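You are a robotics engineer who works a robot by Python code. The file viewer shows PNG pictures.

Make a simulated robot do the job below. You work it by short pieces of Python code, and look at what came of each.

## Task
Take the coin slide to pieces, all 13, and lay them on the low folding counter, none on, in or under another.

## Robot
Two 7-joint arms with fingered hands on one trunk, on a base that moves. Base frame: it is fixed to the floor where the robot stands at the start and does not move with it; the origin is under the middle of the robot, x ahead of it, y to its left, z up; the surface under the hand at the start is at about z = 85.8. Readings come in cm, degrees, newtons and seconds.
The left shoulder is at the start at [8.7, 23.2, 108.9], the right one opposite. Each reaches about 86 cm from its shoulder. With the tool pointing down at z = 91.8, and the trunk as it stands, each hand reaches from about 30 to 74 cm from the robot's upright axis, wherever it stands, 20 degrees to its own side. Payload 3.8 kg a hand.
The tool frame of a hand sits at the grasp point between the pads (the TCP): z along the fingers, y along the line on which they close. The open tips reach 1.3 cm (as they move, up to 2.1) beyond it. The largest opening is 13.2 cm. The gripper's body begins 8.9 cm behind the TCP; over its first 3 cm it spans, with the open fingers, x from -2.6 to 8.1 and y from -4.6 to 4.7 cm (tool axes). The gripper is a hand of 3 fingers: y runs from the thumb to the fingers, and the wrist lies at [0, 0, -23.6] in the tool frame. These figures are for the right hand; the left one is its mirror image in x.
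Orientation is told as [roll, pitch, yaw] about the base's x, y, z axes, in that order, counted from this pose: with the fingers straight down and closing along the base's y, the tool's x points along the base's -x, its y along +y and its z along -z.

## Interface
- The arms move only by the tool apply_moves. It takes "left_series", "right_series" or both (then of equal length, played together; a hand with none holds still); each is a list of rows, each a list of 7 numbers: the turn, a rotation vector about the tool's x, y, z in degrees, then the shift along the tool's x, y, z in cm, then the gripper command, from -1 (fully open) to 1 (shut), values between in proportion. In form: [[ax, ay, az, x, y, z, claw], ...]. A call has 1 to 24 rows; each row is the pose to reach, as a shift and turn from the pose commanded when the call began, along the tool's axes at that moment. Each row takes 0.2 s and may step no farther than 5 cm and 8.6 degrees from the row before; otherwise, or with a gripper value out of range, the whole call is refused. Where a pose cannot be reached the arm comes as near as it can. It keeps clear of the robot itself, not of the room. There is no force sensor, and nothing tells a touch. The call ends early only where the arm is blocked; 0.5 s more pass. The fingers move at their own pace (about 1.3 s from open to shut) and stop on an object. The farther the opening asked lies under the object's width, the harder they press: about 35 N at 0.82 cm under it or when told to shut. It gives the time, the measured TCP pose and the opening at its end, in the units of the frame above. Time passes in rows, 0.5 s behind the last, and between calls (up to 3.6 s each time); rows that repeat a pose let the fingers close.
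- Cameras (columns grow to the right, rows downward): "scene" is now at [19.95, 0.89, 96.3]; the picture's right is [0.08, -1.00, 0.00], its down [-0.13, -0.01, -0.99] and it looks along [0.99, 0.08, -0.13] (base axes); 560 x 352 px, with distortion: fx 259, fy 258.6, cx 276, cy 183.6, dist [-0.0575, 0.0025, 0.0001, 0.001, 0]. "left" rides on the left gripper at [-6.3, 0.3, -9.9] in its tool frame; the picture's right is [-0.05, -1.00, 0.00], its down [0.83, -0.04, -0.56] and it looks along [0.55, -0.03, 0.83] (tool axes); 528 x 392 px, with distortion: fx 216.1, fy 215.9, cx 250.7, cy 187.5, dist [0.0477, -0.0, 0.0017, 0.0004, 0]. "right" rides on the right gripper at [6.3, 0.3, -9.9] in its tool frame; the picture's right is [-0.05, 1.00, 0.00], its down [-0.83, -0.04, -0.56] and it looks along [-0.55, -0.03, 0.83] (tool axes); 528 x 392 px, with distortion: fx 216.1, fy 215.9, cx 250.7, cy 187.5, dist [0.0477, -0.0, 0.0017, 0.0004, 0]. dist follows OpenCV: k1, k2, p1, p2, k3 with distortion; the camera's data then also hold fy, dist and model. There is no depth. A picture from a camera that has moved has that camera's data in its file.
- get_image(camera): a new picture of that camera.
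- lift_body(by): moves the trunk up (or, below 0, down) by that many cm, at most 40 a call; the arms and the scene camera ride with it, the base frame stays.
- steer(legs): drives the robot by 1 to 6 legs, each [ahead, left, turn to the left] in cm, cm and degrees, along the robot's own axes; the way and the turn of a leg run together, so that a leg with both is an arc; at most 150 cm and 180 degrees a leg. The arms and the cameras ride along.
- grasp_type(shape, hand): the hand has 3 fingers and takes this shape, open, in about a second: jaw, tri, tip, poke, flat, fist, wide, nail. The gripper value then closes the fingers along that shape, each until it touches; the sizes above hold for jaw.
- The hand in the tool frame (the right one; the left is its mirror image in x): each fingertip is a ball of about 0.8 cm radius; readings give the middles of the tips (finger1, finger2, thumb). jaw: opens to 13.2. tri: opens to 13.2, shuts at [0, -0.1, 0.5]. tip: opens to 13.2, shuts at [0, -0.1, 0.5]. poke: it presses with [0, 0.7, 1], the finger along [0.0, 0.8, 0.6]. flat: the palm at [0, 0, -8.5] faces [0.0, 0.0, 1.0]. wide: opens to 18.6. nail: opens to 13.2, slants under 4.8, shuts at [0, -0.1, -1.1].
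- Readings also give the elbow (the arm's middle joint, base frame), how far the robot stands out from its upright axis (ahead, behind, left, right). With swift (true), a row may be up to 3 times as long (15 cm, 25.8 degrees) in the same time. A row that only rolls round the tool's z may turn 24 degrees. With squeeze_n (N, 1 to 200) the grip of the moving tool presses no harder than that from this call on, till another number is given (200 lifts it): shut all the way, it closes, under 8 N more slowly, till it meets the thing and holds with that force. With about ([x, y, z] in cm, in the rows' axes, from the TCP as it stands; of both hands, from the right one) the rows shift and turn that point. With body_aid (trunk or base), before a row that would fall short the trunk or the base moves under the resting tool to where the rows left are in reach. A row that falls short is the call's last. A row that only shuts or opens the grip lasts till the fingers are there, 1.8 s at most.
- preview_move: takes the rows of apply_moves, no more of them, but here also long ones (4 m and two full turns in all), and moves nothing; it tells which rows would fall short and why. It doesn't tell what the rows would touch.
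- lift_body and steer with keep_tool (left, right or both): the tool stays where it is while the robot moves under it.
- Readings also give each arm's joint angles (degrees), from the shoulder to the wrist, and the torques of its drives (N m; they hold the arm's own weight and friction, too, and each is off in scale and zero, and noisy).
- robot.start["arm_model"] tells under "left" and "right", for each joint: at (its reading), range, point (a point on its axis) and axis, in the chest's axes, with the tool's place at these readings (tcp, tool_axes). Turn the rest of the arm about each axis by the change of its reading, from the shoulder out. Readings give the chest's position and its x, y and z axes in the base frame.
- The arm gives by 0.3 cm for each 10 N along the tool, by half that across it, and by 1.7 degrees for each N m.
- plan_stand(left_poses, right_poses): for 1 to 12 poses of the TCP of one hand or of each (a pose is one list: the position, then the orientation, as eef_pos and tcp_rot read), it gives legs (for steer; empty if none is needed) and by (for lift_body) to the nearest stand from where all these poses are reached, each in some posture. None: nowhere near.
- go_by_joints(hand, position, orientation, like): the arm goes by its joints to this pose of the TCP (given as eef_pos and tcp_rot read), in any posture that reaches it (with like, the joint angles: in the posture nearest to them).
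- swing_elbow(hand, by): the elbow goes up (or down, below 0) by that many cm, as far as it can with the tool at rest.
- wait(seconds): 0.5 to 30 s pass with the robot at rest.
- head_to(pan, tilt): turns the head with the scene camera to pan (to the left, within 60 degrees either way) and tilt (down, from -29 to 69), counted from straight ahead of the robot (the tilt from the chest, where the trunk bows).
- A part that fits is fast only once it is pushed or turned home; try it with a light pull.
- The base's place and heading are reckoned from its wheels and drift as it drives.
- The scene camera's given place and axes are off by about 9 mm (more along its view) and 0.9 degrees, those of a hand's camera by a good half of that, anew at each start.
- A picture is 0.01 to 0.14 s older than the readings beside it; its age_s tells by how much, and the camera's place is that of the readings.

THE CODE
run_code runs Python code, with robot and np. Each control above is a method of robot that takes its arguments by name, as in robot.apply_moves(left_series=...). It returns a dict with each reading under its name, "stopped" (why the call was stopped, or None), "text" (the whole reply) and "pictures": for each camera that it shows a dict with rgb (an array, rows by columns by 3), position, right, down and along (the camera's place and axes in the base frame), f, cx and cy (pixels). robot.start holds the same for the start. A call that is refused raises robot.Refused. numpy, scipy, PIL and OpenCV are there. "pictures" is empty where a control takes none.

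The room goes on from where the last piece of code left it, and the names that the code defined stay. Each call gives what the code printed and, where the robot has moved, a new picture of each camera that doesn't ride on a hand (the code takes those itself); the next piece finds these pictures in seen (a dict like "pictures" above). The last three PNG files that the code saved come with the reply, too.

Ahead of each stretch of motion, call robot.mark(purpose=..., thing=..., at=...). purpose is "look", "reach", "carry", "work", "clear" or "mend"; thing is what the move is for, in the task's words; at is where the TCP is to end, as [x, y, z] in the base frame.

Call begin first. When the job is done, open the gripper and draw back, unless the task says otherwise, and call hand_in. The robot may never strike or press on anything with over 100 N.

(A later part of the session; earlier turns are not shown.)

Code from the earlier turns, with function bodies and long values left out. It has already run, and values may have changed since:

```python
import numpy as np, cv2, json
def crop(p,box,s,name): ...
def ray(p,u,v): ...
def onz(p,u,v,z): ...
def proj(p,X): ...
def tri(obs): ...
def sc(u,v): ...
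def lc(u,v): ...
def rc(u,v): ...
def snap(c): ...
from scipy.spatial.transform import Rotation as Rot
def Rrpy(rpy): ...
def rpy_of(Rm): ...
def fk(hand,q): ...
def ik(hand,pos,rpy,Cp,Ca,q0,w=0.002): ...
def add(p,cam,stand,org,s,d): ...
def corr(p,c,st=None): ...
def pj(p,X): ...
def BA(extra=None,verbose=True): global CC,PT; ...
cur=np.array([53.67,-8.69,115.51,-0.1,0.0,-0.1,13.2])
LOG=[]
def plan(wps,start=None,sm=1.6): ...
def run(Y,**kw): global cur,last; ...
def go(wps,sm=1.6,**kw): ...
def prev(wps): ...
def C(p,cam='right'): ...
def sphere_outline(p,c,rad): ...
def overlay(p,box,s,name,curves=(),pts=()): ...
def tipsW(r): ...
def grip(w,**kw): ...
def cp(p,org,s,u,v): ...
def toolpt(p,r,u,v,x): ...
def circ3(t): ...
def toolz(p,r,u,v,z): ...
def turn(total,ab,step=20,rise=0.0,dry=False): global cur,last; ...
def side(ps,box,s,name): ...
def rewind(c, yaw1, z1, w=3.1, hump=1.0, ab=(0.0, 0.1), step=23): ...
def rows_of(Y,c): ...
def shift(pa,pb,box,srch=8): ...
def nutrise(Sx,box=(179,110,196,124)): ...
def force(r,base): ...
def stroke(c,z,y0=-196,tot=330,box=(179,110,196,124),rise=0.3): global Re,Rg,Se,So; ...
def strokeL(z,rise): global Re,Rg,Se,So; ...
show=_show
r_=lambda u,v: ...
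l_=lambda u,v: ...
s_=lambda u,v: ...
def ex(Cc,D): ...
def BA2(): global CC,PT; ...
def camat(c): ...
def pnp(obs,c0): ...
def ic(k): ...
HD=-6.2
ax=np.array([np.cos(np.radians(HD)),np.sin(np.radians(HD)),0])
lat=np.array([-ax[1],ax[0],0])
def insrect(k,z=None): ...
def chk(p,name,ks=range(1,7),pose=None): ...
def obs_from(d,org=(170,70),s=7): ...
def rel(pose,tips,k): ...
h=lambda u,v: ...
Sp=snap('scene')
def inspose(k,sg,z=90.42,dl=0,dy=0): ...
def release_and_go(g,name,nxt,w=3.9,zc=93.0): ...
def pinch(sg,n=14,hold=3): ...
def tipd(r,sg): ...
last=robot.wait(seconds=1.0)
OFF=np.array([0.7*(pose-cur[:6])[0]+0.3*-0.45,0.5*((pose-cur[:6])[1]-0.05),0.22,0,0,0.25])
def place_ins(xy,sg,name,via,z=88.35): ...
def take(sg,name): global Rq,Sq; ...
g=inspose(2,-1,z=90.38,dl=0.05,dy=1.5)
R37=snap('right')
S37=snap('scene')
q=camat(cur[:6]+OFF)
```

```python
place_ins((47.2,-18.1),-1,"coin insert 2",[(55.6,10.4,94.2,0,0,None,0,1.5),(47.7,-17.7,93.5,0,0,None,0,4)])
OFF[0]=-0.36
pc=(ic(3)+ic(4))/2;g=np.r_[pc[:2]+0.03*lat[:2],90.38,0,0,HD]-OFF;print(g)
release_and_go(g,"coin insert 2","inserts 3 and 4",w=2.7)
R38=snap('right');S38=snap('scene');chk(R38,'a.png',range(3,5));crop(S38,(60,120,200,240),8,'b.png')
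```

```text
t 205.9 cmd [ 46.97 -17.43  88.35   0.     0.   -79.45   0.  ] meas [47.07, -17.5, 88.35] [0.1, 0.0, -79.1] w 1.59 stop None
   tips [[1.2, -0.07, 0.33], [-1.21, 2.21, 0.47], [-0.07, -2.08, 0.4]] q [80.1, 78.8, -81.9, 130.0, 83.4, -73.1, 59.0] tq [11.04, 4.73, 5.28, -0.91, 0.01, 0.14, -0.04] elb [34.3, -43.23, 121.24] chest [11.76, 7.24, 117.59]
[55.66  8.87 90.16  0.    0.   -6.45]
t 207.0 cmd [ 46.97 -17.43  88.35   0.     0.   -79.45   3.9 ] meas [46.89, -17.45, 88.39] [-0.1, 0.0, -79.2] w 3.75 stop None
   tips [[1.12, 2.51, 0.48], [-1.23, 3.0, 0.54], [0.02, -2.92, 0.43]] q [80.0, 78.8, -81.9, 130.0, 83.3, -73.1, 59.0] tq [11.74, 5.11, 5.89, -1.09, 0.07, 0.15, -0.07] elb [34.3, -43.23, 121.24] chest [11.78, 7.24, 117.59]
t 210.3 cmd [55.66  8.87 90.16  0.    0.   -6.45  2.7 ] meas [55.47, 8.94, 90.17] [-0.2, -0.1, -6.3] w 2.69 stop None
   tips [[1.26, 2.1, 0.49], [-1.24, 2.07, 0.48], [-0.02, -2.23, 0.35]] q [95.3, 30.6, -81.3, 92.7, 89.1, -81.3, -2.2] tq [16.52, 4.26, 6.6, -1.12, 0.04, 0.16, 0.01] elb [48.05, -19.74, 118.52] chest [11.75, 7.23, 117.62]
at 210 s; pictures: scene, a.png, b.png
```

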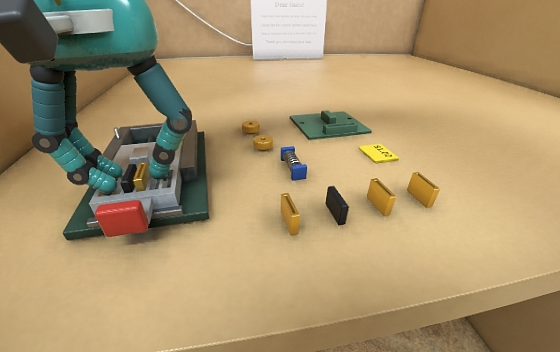

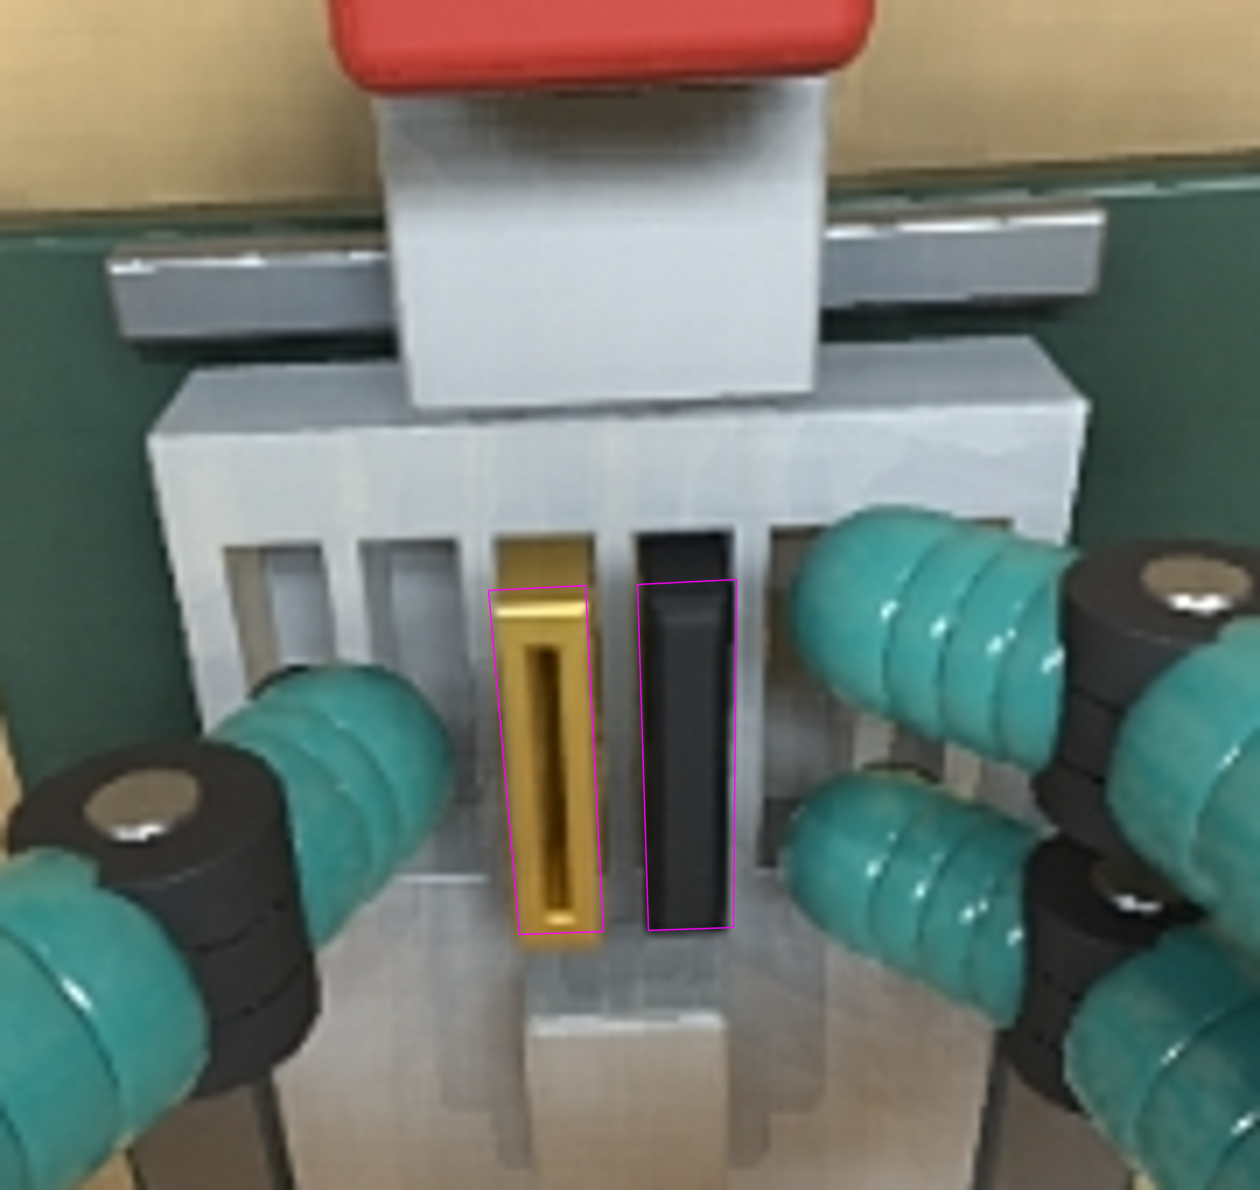

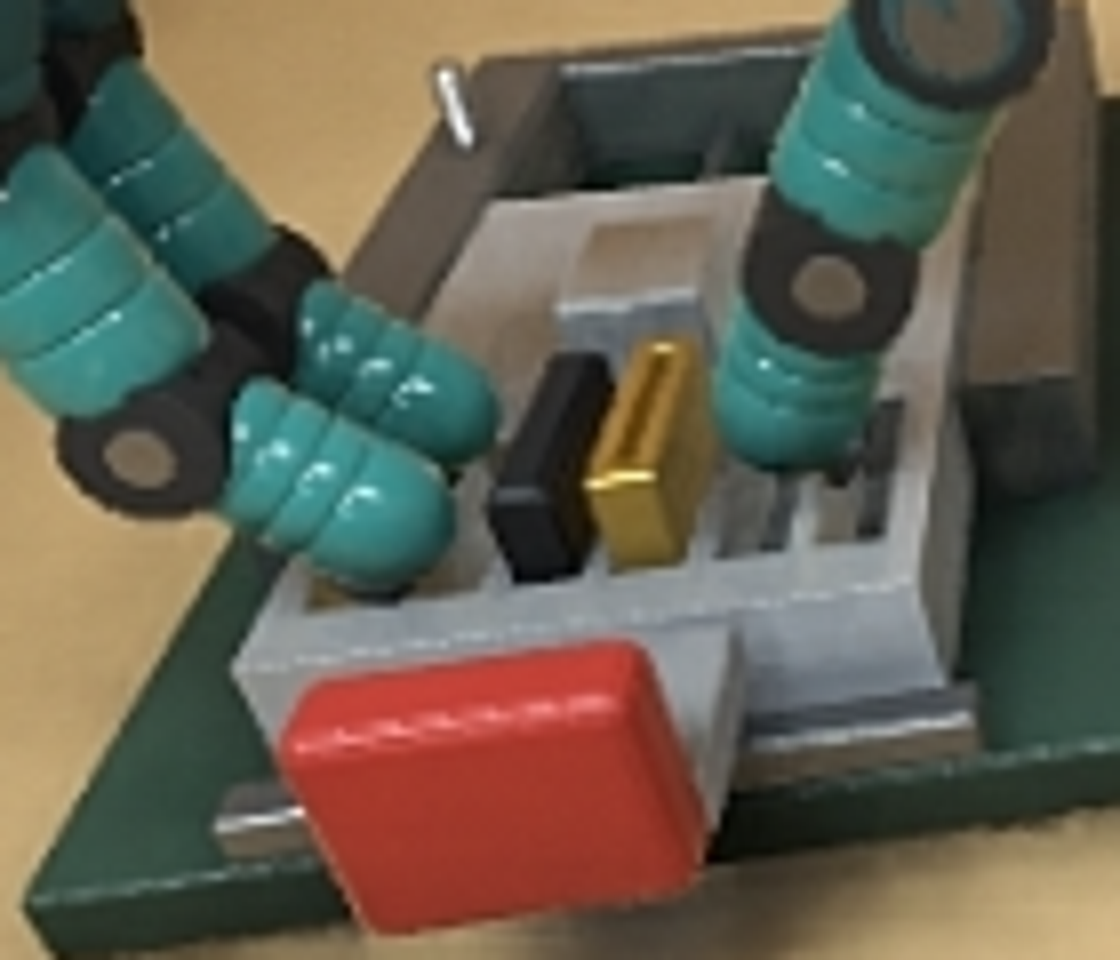

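```python
y=cur.copy();y[6]=0;run([y]*5,squeeze_n=5)
R39=snap('right');S39=snap('scene')
t=np.array(last['right_fingertips']);print('gap',t[:2,1].mean()-t[2,1])
crop(R39,(200,110,320,240),8,'a.png');crop(S39,(60,120,200,240),8,'b.png')
```

```text
t 216.2 cmd [55.66  8.87 90.16  0.    0.   -6.45  0.  ] meas [55.45, 8.97, 90.18] [-0.1, -0.1, -6.3] w 1.1 stop None
   tips [[1.21, 1.3, 0.64], [-1.23, 1.31, 0.56], [0.03, -1.46, 0.39]] q [95.3, 30.6, -81.2, 92.7, 89.1, -81.3, -2.1] tq [16.25, 4.63, 6.37, -1.5, 0.03, -0.17, -0.01] elb [48.05, -19.74, 118.52] chest [11.74, 7.25, 117.62]
gap 2.765
at 216 s; pictures: scene, a.png, b.png
```

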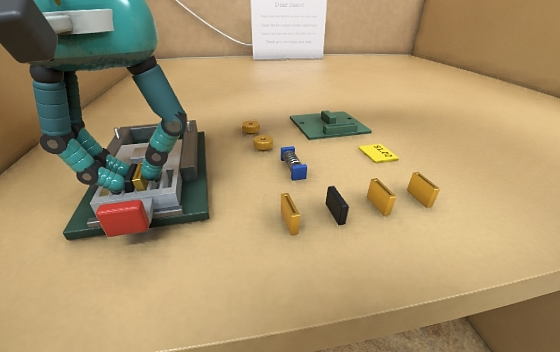

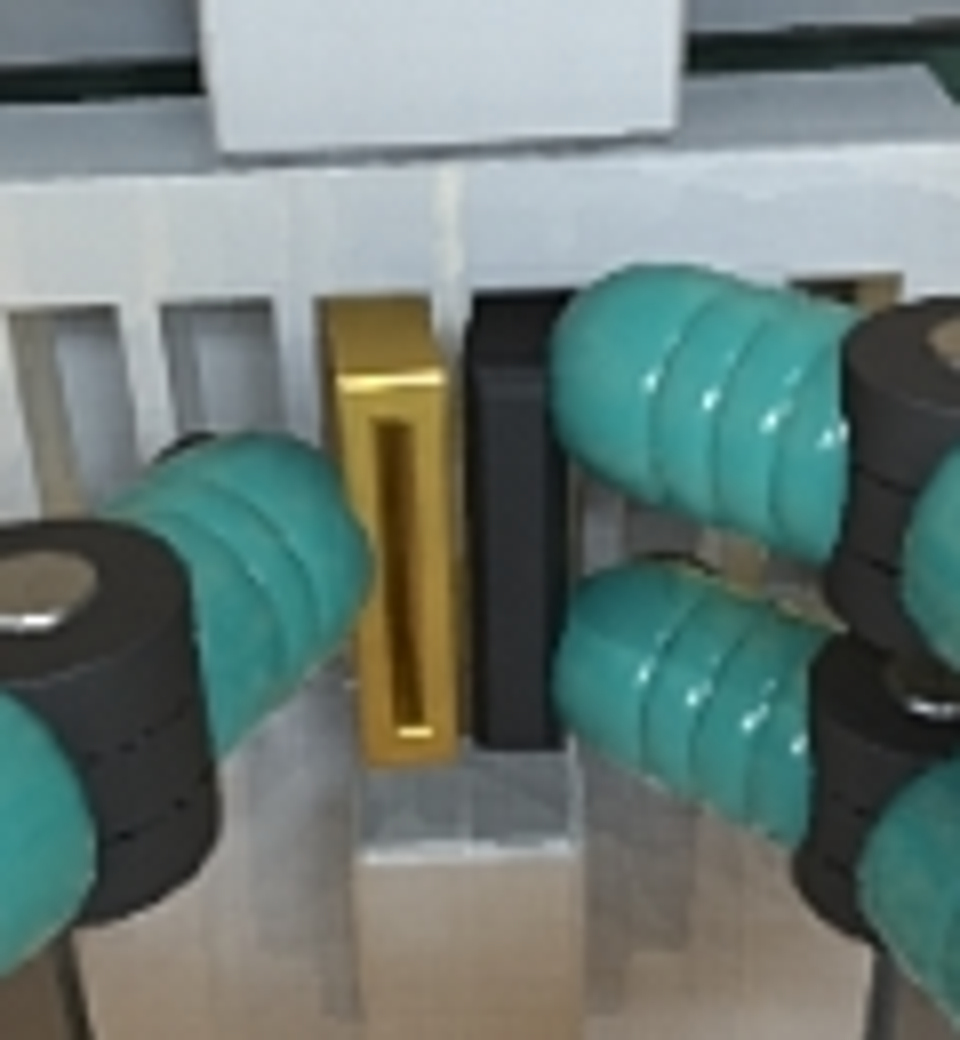

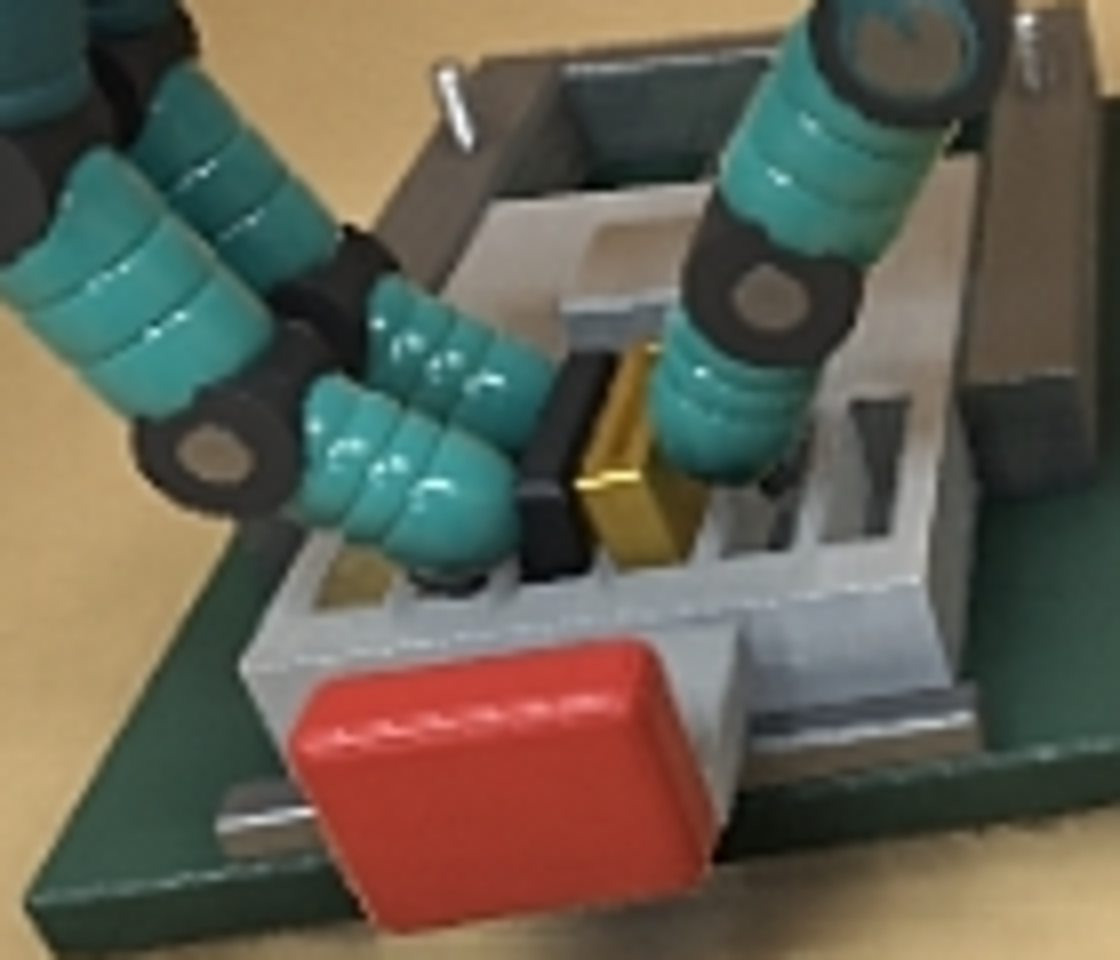

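```python
robot.mark(purpose="work",thing="inserts 3 and 4",at=[cur[0],cur[1],92.6])
go([(None,None,90.8,0,0,None,0,0.16)],sm=0.5)
R40=snap('right');S40=snap('scene')
side([R39,R40],(200,110,320,240),6,'a.png');side([S39,S40],(85,140,195,240),7,'b.png')
for bx in [(95,203,150,238),(150,205,212,226),(160,141,185,160)]: print(shift(S39,S40,bx))
```

```text
t 217.8 cmd [55.66  8.87 90.8   0.    0.   -6.45  0.  ] meas [55.48, 8.79, 90.77] [-0.2, -0.1, -6.3] w 1.1 stop None
   tips [[1.15, 1.26, 0.49], [-1.23, 1.31, 0.56], [0.03, -1.46, 0.39]] q [95.6, 30.8, -80.9, 92.9, 89.5, -81.7, -2.1] tq [18.24, 4.69, 8.03, -1.42, 0.18, 0.08, -0.07] elb [48.0, -19.94, 118.78] chest [11.77, 7.24, 117.62]
[-1.75 -7.12  0.77]
[-0.25  0.12  0.84]
[-1.   -2.38  0.8 ]
at 218 s; pictures: scene, a.png, b.png
```

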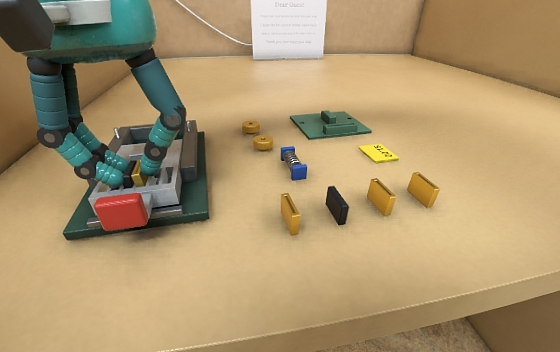

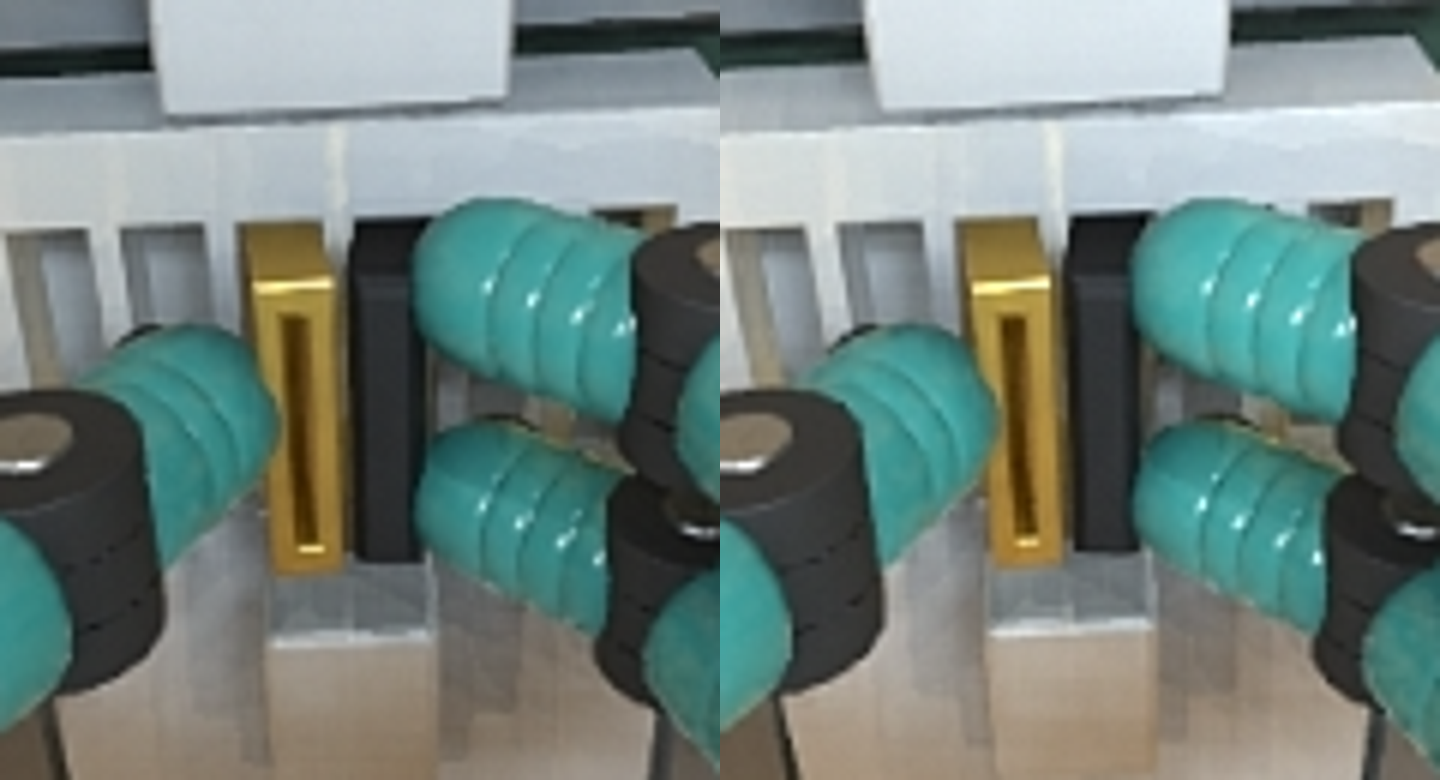

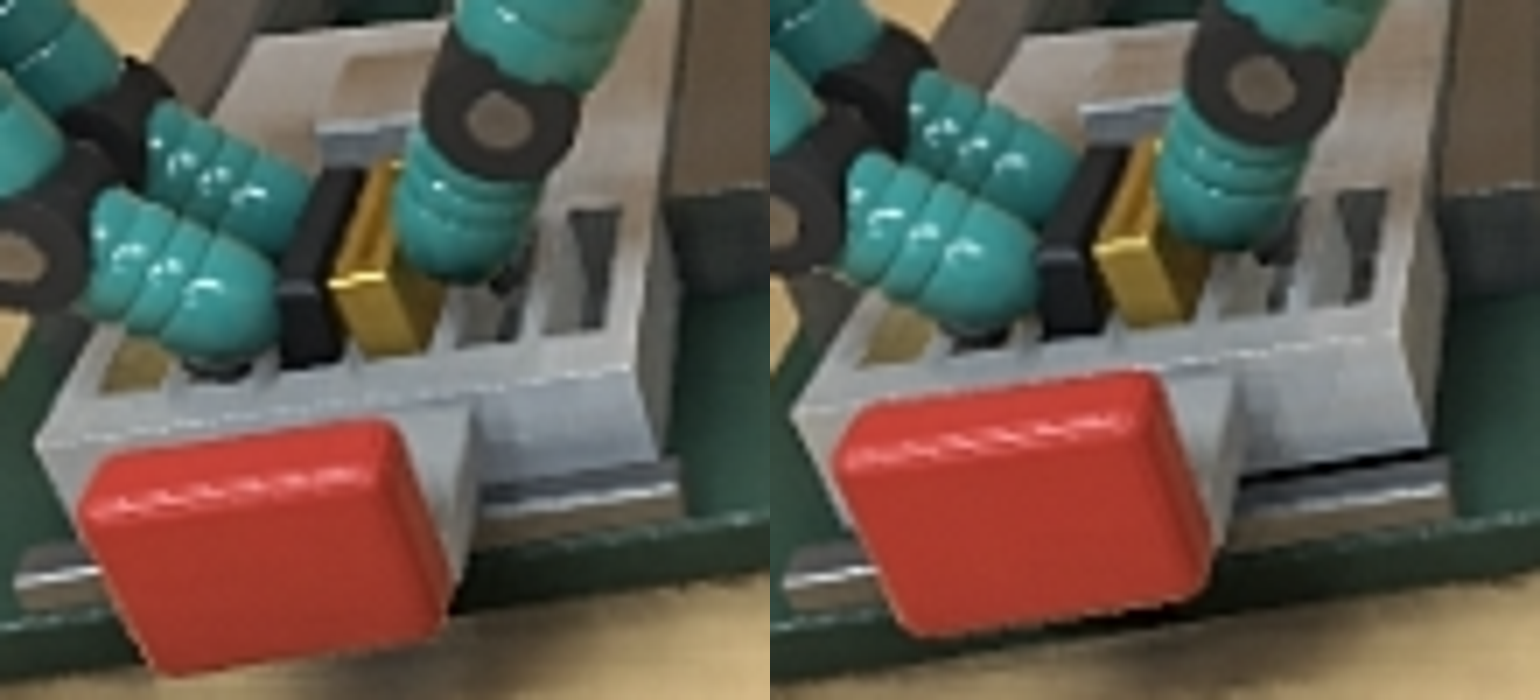

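```python
robot.mark(purpose="mend",thing="inserts 3 and 4",at=list(cur[:3]))
def look2(prev_R,prev_S):
    Rn=snap('right');Sn=snap('scene')
    side([prev_R,Rn],(200,110,320,240),6,'a.png');side([prev_S,Sn],(85,140,195,240),7,'b.png')
    print('handle',shift(S39,Sn,(100,205,145,235)));return Rn,Sn
run([cur.copy()]*3,squeeze_n=2.5)
R41,S41=look2(R40,S40)
```

```text
t 219.0 cmd [55.66  8.87 90.8   0.    0.   -6.45  0.  ] meas [55.5, 8.79, 90.86] [-0.1, -0.1, -6.3] w 1.1 stop None
   tips [[1.15, 1.26, 0.49], [-1.18, 1.22, 0.53], [-0.05, -1.38, 0.47]] q [95.7, 30.9, -80.8, 92.9, 89.6, -81.8, -2.1] tq [17.35, 4.54, 7.05, -1.41, 0.23, 0.17, -0.08] elb [48.17, -19.82, 118.96] chest [11.72, 7.23, 117.63]
handle [0.5  0.25 0.96]
at 219 s; pictures: scene, a.png, b.png
```

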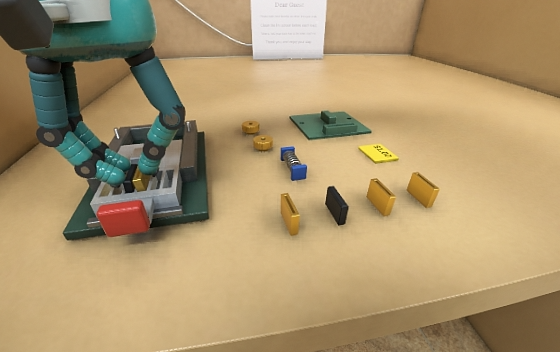

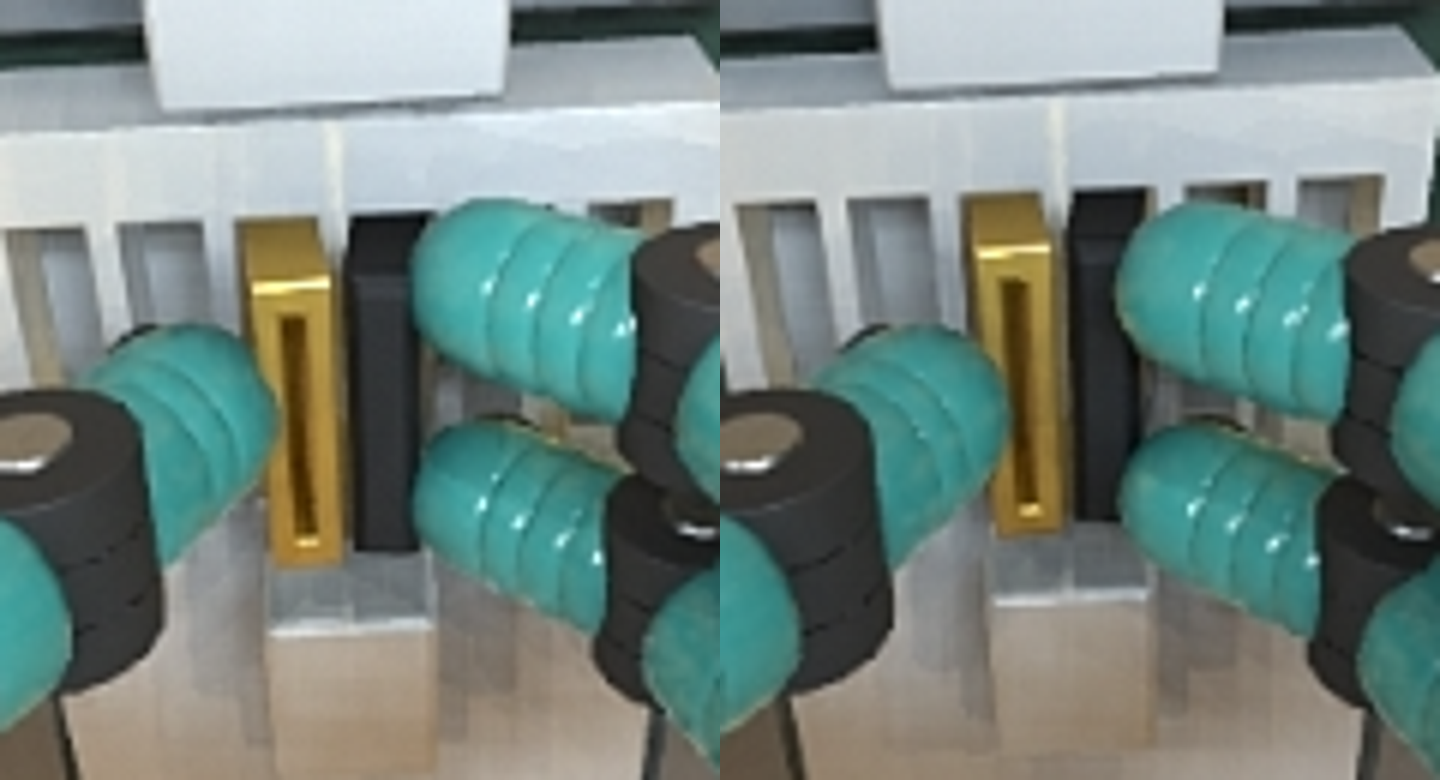

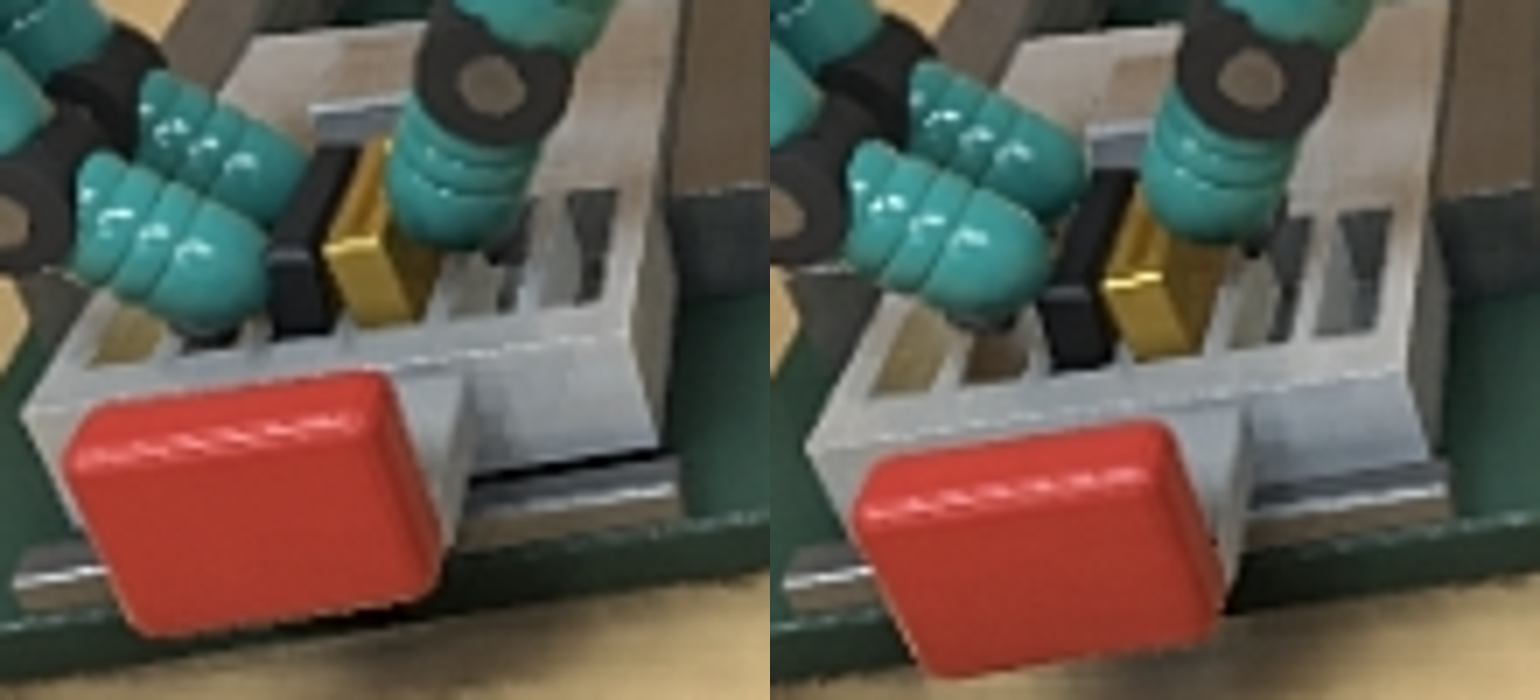

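```python
rp=[l for l in LOG if abs(l[0][0]-48.09)<0.02][0]
print(rp)
cS=C(Sp,'scene');Rm=Rrpy(rp[2]);T0=np.array(rp[1])
def tooly(p,u,v,y=0):
    o,d=ray(p,u,v);o=Rm.T@(o-T0);d=Rm.T@d;return o+d*(y-o[1])/d[1]
crop(Sp,(160,0,400,130),6,'a.png')
for n,uv in dict(fin_low_out=(380,78),fin_up_out=(390,22),fin_low_in=(356,77),palm_r=(358,25),palm_l=(262,35),cam_low=(199,73),cam_out=(169,38),cam_in=(214,60),cable=(190,12)).items(): print(n,tooly(cS,*uv))
crop(S41,(85,185,165,245),14,'b.png')
crop(R41,(0,0,528,392),2,'c.png')
```

```text
(array([  48.09,   -4.25,   88.28,    0.  ,    0.  , -112.  ,    0.  ]), [48.05, -4.13, 88.52], [-0.1, 0.2, -111.7])
fin_low_out [ -4.91   0.   -10.41]
fin_up_out [ -4.83   0.   -13.58]
fin_low_in [ -3.36   0.   -10.43]
palm_r [ -2.99   0.   -13.37]
palm_l [  2.62   0.   -12.75]
cam_low [  6.73   0.   -10.57]
cam_out [  8.28   0.   -12.63]
cam_in [  5.66   0.   -11.35]
cable [  6.77   0.   -13.97]
at 219 s; pictures: a.png, b.png, c.png
```

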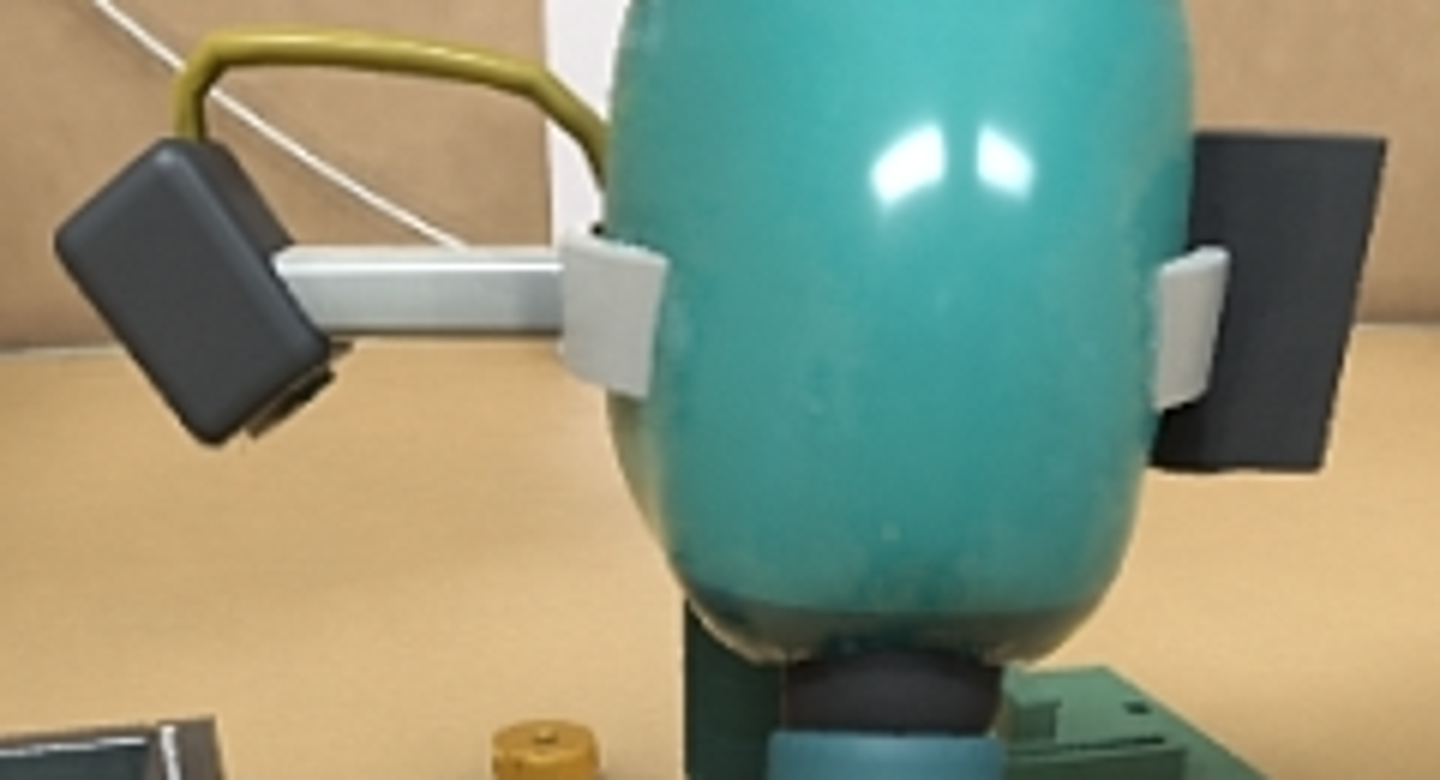

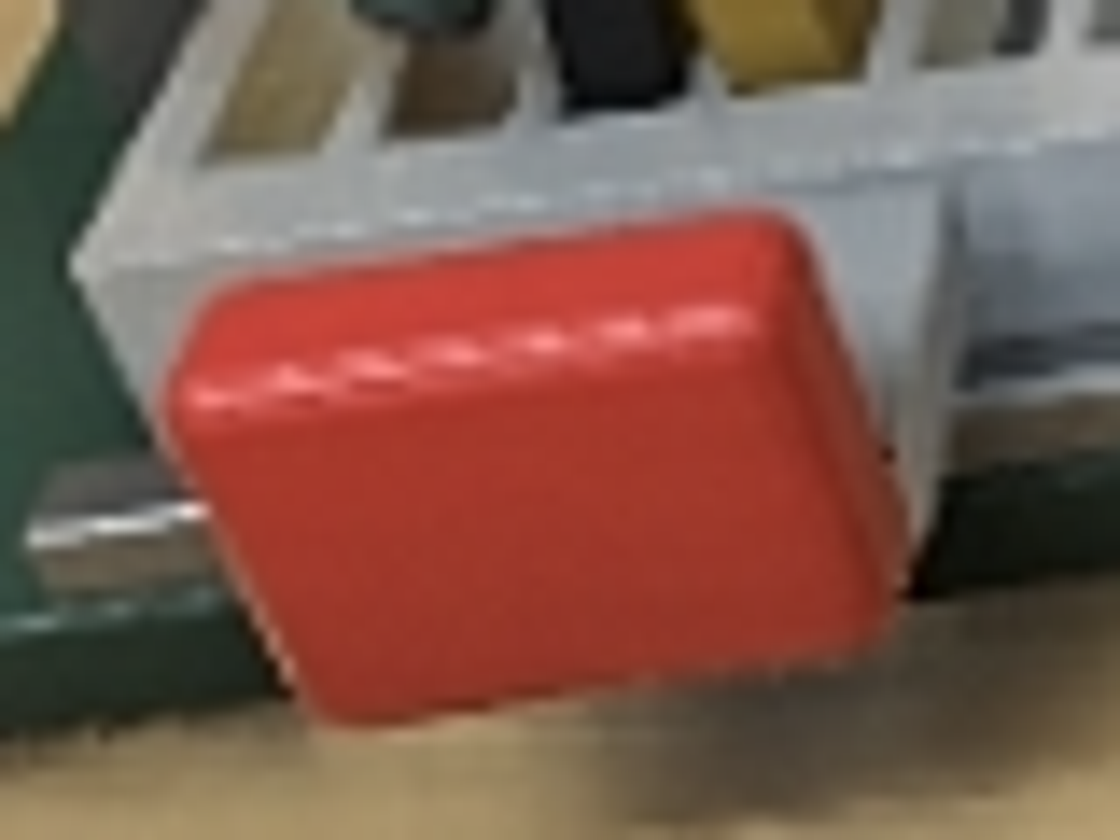

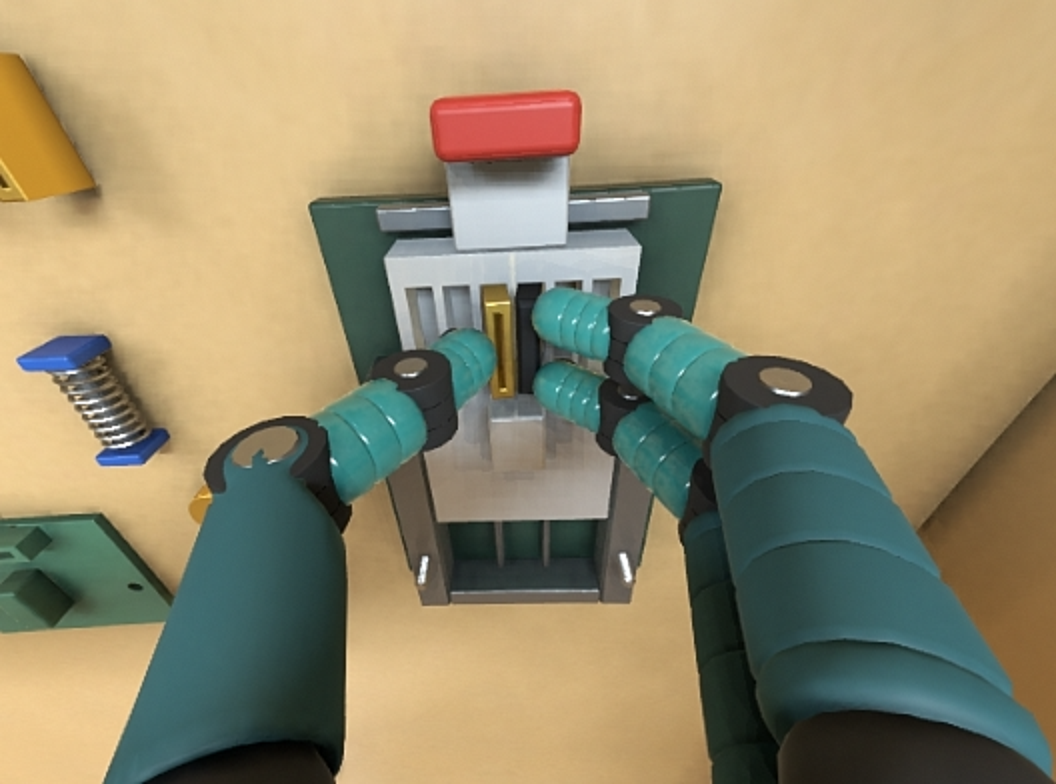

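```python
cR=camat(cur[:6]+np.array([-0.12,0,0.1,0,0,0.2]));cS=C(S41,'scene')
# tie both cameras to the static base corners
print('base',[(k,proj(cR,PT[k])[0]*2,proj(cS,PT[k])[0]) for k in('bFL','bFR')])
pose,e=pnp([(PT['bFL'],cp(0,(0,0),2,721,185)[1:]),(PT['bFR'],cp(0,(0,0),2,309,205)[1:])],cur[:6]+np.array([-0.12,0,0.2,0,0,0.2]));print(pose-cur[:6],e)
cR=camat(pose)
o=ic(3.5)
def dv(X): return np.round([(X-o)@ax,(X-o)@lat,X[2]],2)
for n,a,b_ in [('TFL',(580,90),(168,395)),('TFR',(430,99),(790,312))]:
    X,e=tri([cp(cR,(0,0),2,*a),cp(cS,(85,185),14,*b_)]);print(n,X,dv(X),e)
Xf=X
for uv in [(315,728),(888,642)]:
    oo,d=ray(*cp(cS,(85,185),14,*uv));Y_=oo+d*((Xf-oo)@ax)/(d@ax);print('bottom',dv(Y_))
for n,uv,z in [('blockFR',(490,417),90.43),('blockFL',(542,417),90.43),('blockBR',(494,471),90.43),('blockBL',(543,470),90.43),('slideBR',(437,521),89.0),('slideBL',(609,518),89.0),('slideFR',(384,257),89.0),('slideFL',(641,246),89.0),('hBR',(437,163),90.9),('hBL',(579,154),90.9)]: print(n,dv(onz(*cp(cR,(0,0),2,*uv),z)))
print(o,dv(PT['kBR']),dv(PT['kBL']))
```

```text
base [('bFL', array([720.61, 183.42]), array([ 62.71, 233.62])), ('bFR', array([305.31, 203.83]), array([207.81, 212.18]))]
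[-0.17 -0.04  0.2  -0.    0.    0.23] 0.008295376901772402
TFL [49.59 10.87 90.69] [-5.89  1.42 90.69] [array([-1.3,  0.8]), array([-0.9,  0.2])]
TFR [49.26  7.86 90.62] [-5.89 -1.61 90.62] [array([-1.9,  1.3]), array([-1.2,  0.6])]
bottom [-5.89  1.48 88.32]
bottom [-5.89 -1.56 88.29]
blockFR [ 2.5  -0.91 90.43]
blockFL [ 2.57  0.72 90.43]
blockBR [ 4.88 -0.94 90.43]
blockBL [ 4.9   0.75 90.43]
slideBR [ 9.2  -3.69 89.  ]
slideBL [ 9.3   3.61 89.  ]
slideFR [-2.29 -3.63 89.  ]
slideFL [-2.22  3.57 89.  ]
hBR [-4.82 -1.51 90.9 ]
hBL [-4.83  1.48 90.9 ]
[55.3   8.82 90.19] [ 4.52 -0.88 90.43] [ 4.49  0.85 90.44]
at 219 s; pictures: none, as the robot has not moved
```

```python
OFS=np.array([-0.17,-0.02,0.2])   # model minus commanded
def Rax(a,deg): return Rot.from_rotvec(np.array(a)*np.radians(deg)).as_matrix()
Rg_=Rax(lat,-1.7)@Rrpy([0,-55,HD+90-0.2])
mid=o+ax*(-0.5)+lat*(-0.05);mid[2]=89.69;mid=mid-OFS
TIP=np.array([0,-0.02,0.52])
def pose_at(m,phi=0,dyaw=0):
    Rm=Rax([0,0,1],dyaw)@Rax(ax,-phi)@Rg_
    return np.r_[np.array(m)-Rm@TIP,rpy_of(Rm)]
G=pose_at(mid);print(G,mid)
print('tips',G[:3]+OFS+np.array([[1.2,6.13,.52],[-1.2,6.13,.52],[0,-6.17,.5]])@Rg_.T)
wv=-Rg_[:,2]
for ph in (0,55,90,130): print(ph,pose_at(mid,ph)[3:],Rax(ax,-ph)@np.array([0,0,1]))
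Wpre=[(cur[0],cur[1],92.5,0,0,cur[5],3.2,1.5),(55,7,95.8,0,-14,18,7,3,8.2),(*(G[:3]+5.5*wv),*G[3:],12.2,3,8.2),(*(G[:3]+3.5*wv),*G[3:],12.2,2)]
keys=[np.r_[w[:7]] for w in Wpre]+[np.r_[G,12],np.r_[pose_at(mid+[0,0,5]),12],np.r_[pose_at([52,-15,96],30),12],np.r_[pose_at([49,-40,93],65),12],np.r_[pose_at([48.5,-47,90],92),12],np.r_[pose_at([48.5,-47,88.9],130),12],np.r_[pose_at([50,-42,92],70),12],np.r_[pose_at([55,-31,88.5],0),12]]
print(robot.preview_move(right_series=rows_of(keys,cur))['text'])
Cp=np.array(last['chest position']);Ca=np.array(last['chest axes']).T;q=np.array(last['right_joint angles'])
for k in keys:
    q,e,el=ik('right',k[:3],k[3:6],Cp,Ca,q);print(k[:6],q.round(0),round(e,2),el.round(0))
```

```text
[ 54.89   8.43  89.79  -2.96 -54.97  86.03] [54.96  8.85 89.49]
tips [[48.64  8.82 88.52]
 [48.73 10.2  90.49]
 [60.9   8.12 89.88]]
0 [ -2.96 -54.97  86.03] [0. 0. 1.]
55 [-1.14  0.01 85.08] [0.09 0.81 0.57]
90 [-0.24 35.   85.36] [0.11 0.99 0.  ]
130 [ 3.62 74.96 88.73] [ 0.08  0.76 -0.64]
right hand would fall short: row 12 (row 12: joint 7 at its end (1 is at the shoulder); short by 0.9 cm and 5.0 degrees; another posture of the arm reaches the last pose; with body_aid the robot looks for a place from which the rows are in reach)
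right fingertips at the last pose, as now bent (base frame): [[53.7, -31.5, 87.5], [53.8, -30.2, 89.5], [56.3, -31.2, 88.6]]
[55.66  8.87 92.5   0.    0.   -6.45] [ 97.  31. -80.  93.  91. -83.  -2.] 0.0 [ 48. -20. 120.]
[ 55.    7.   95.8   0.  -14.   18. ] [ 99.  40. -79. 111.  80. -80. -15.] 0.0 [ 47. -24. 122.]
[ 54.29   3.96  92.94  -2.96 -54.97  86.03] [  59.   63.  -60.  116.  100.  -35. -126.] 0.0 [ 36. -40. 110.]
[ 54.51   5.58  91.79  -2.96 -54.97  86.03] [  59.   60.  -62.  114.   97.  -34. -124.] 0.0 [ 37. -39. 109.]
[ 54.89   8.43  89.79  -2.96 -54.97  86.03] [  60.   54.  -64.  111.   91.  -32. -120.] 0.0 [ 39. -37. 107.]
[ 54.89   8.43  94.79  -2.96 -54.97  86.03] [  64.   57.  -62.  115.   93.  -36. -115.] 0.0 [ 39. -38. 110.]
[ 51.95 -15.22  96.47  -1.73 -24.98  85.21] [  68.   88.  -60.  121.  107.  -62. -129.] 0.0 [ 29. -46. 121.]
[ 48.98 -39.91  93.51  -0.91  10.01  85.1 ] [  64.  102.  -66.  115.   89.  -78. -143.] 0.0 [ 23. -48. 125.]
[ 48.5  -46.69  90.42  -0.18  37.    85.4 ] [  63.   93.  -74.  115.   62.  -93. -132.] 0.0 [ 26. -47. 121.]
[ 48.52 -46.5   89.04   3.62  74.96  88.73] [  81.   67. -113.  105.   50. -115. -109.] 0.0 [ 38. -40. 117.]
[ 49.98 -41.86  92.5   -0.8   15.01  85.12] [  90.   99.  -97.  113.   85.  -75. -142.] 0.0 [ 25. -47. 127.]
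[ 54.92 -31.42  88.8   -2.96 -54.97  86.03] [  24.   42.   24.   78.   90. -111. -172.] 1.0 [ 25. -38.  96.]
at 221 s; pictures: scene
```

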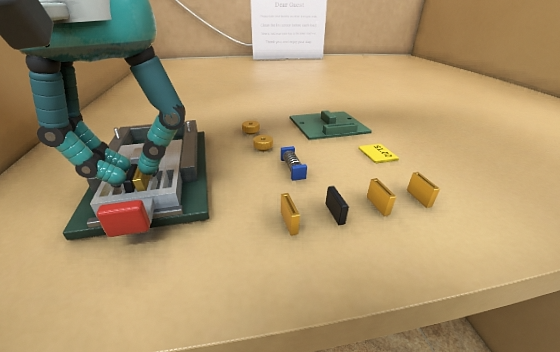

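```python
def chain(keys,q0,n=3):
    q=np.array(q0);out=[];a=keys[0]
    for k in keys[1:]:
        for f in np.linspace(0,1,n+1)[1:]:
            x=a[:6]+(k[:6]-a[:6])*f;q,e,el=ik('right',x[:3],x[3:6],Cp,Ca,q)
        out.append((q.round(0),round(e,2),el.round(0)));a=k
    return out
qg=np.array([64,57,-62,115,93,-36,-115.])
for xy,dy in [((48.5,-47),0),((50,-49),15),((50,-49),28),((55,-48),25),((48,-46),25)]:
    ks=[pose_at(mid+[0,0,5]),pose_at([52,-20,96],35,dy*.3),pose_at([*xy,92],75,dy*.8),pose_at([*xy,88.9],130,dy)]
    print(xy,dy,chain(ks,qg)[1:])
for xy,dy in [((58,-32),-25),((58,-32),-40),((62,-34),-40),((60,-33),-55)]:
    ks=[pose_at([50,-49,92],75,20),pose_at([*xy,93],35,dy*.7),pose_at([*xy,88.5],0,dy)]
    print('lay',xy,dy,chain(ks,[64,102,-66,115,89,-78,-150.]))
```

```text
(48.5, -47) 0 [(array([  62.,  102.,  -68.,  111.,   79.,  -79., -146.]), np.float64(0.0), array([ 22., -48., 125.])), (array([  81.,   67., -113.,  105.,   50., -115., -109.]), np.float64(0.0), array([ 38., -40., 117.]))]
(50, -49) 15 [(array([  61.,  104.,  -69.,  109.,   78.,  -73., -160.]), np.float64(0.0), array([ 22., -48., 125.])), (array([  63.,   76.,  -94.,  113.,   23., -115., -125.]), np.float64(0.0), array([ 32., -44., 114.]))]
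(50, -49) 28 [(array([  59.,  106.,  -69.,  111.,   78.,  -68., -170.]), np.float64(0.0), array([ 20., -48., 126.])), (array([  52.,   82.,  -87.,  121.,    7., -109., -132.]), np.float64(0.0), array([ 28., -46., 114.]))]
(55, -48) 25 [(array([  64.,   97.,  -69.,  102.,   77.,  -75., -169.]), np.float64(0.0), array([ 25., -47., 123.])), (array([  61.,   75.,  -91.,  111.,   14., -109., -133.]), np.float64(0.0), array([ 32., -44., 114.]))]
(48, -46) 25 [(array([  60.,  108.,  -69.,  118.,   76.,  -70., -161.]), np.float64(0.0), array([ 20., -48., 127.])), (array([  73.,   76., -113.,  124.,   20., -115., -116.]), np.float64(0.0), array([ 34., -44., 117.]))]
lay (58, -32) -25 [(array([  61.,   94.,  -61.,   99.,  111.,  -63., -141.]), np.float64(0.0), array([ 26., -47., 122.])), (array([  10.,   79.,  -14.,   89.,  135.,  -51., -172.]), np.float64(0.0), array([ 19., -48., 110.]))]
lay (58, -32) -40 [(array([  61.,   95.,  -62.,  103.,  108.,  -59., -128.]), np.float64(0.0), array([ 25., -47., 123.])), (array([   4.,   91.,  -23.,  102.,  150.,  -25., -172.]), np.float64(0.0), array([ 17., -49., 116.]))]
lay (62, -34) -40 [(array([  62.,   89.,  -60.,   91.,  108.,  -64., -133.]), np.float64(0.0), array([ 28., -47., 121.])), (array([  19.,   88.,  -34.,   92.,  150.,  -30., -172.]), np.float64(0.0), array([ 20., -49., 115.]))]
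lay (60, -33) -55 [(array([  61.,   94.,  -61.,  101.,  104.,  -58., -116.]), np.float64(0.0), array([ 26., -47., 122.])), (array([  10.,   95.,  -33.,  109.,  136.,   -5., -147.]), np.float64(0.0), array([ 18., -49., 118.]))]
at 221 s; pictures: none, as the robot has not moved
```

```python
for xy,dy in [((65,-35),-75),((66,-35),-90)]:
    ks=[pose_at([50,-49,92],75,10),pose_at([*xy,93],35,dy*.7),pose_at([*xy,88.5],0,dy)]
    print('lay',xy,dy,chain(ks,[64,102,-66,115,89,-78,-150.]))
keys=[np.r_[w[:7]] for w in Wpre]+[np.r_[k,12] for k in [G,pose_at(mid+[0,0,5]),pose_at([53,-15,96],30,0),pose_at([51,-40,94],60,3),pose_at([50,-48,91],90,12),pose_at([50,-48,89.5],110,15),pose_at([50,-48,88.9],130,15),pose_at([50,-48,88.9],135,15),pose_at([52,-46,93],95,5),pose_at([58,-40,94],50,-35),pose_at([65,-35,92],10,-75),pose_at([65,-35,88.5],0,-80)]]
print(robot.preview_move(right_series=rows_of(keys,cur))['text'])
```

```text
lay (65, -35) -75 [(array([  64.,   87.,  -60.,   92.,   98.,  -61., -103.]), np.float64(0.0), array([ 29., -46., 120.])), (array([ 23.,  89., -41., 111.,  19., -22., -21.]), np.float64(0.0), array([ 21., -49., 116.]))]
lay (66, -35) -90 [(array([ 65.,  86., -61.,  92.,  92., -61., -89.]), np.float64(0.0), array([ 30., -46., 120.])), (array([ 41.,  88., -60., 116.,  10., -43.,   1.]), np.float64(0.0), array([ 25., -48., 116.]))]
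every row is in reach
right fingertips at the last pose, as now bent (base frame): [[64.2, -33.8, 87.5], [65.5, -33.7, 89.5], [64.9, -36.3, 88.6]]
at 223 s; pictures: scene
```

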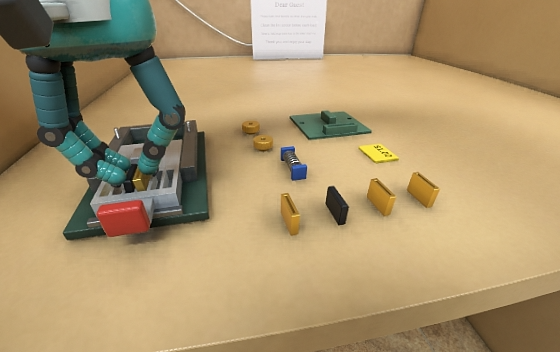

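```python
robot.mark(purpose="clear",thing="inserts 3 and 4",at=[cur[0],cur[1],92.5])
grip(2.6)
robot.mark(purpose="reach",thing="slide",at=list(G[:3]))
go(Wpre)
R42=snap('right');S42=snap('scene');r42=last
crop(R42,(0,0,528,392),2,'a.png');crop(S42,(40,60,320,260),4,'b.png')
```

```text
t 224.6 cmd [55.66  8.87 90.8   0.    0.   -6.45  2.6 ] meas [55.49, 8.79, 90.86] [-0.2, -0.1, -6.3] w 2.54 stop None
   tips [[1.15, 1.96, 0.5], [-1.19, 2.12, 0.61], [-0.06, -2.26, 0.48]] q [95.7, 30.9, -80.8, 92.9, 89.6, -81.8, -2.1] tq [16.94, 4.23, 6.98, -1.66, 0.12, 0.08, -0.08] elb [48.17, -19.82, 118.96] chest [11.74, 7.24, 117.62]
t 228.5 cmd [ 54.51   5.58  91.79  -2.96 -54.97  86.03  12.2 ] meas [54.36, 5.72, 91.95] [-3.4, -55.1, 86.6] w 12.22 stop None
   tips [[1.15, 6.85, 0.56], [-1.32, 6.92, 0.63], [0.08, -7.03, 0.42]] q [79.2, 64.3, -87.8, 115.2, 114.3, -17.2, -134.3] tq [14.14, 5.45, 6.19, -0.52, 0.13, 0.74, 0.01] elb [39.53, -38.58, 116.74] chest [11.78, 7.25, 117.58]
at 228 s; pictures: scene, a.png, b.png
```

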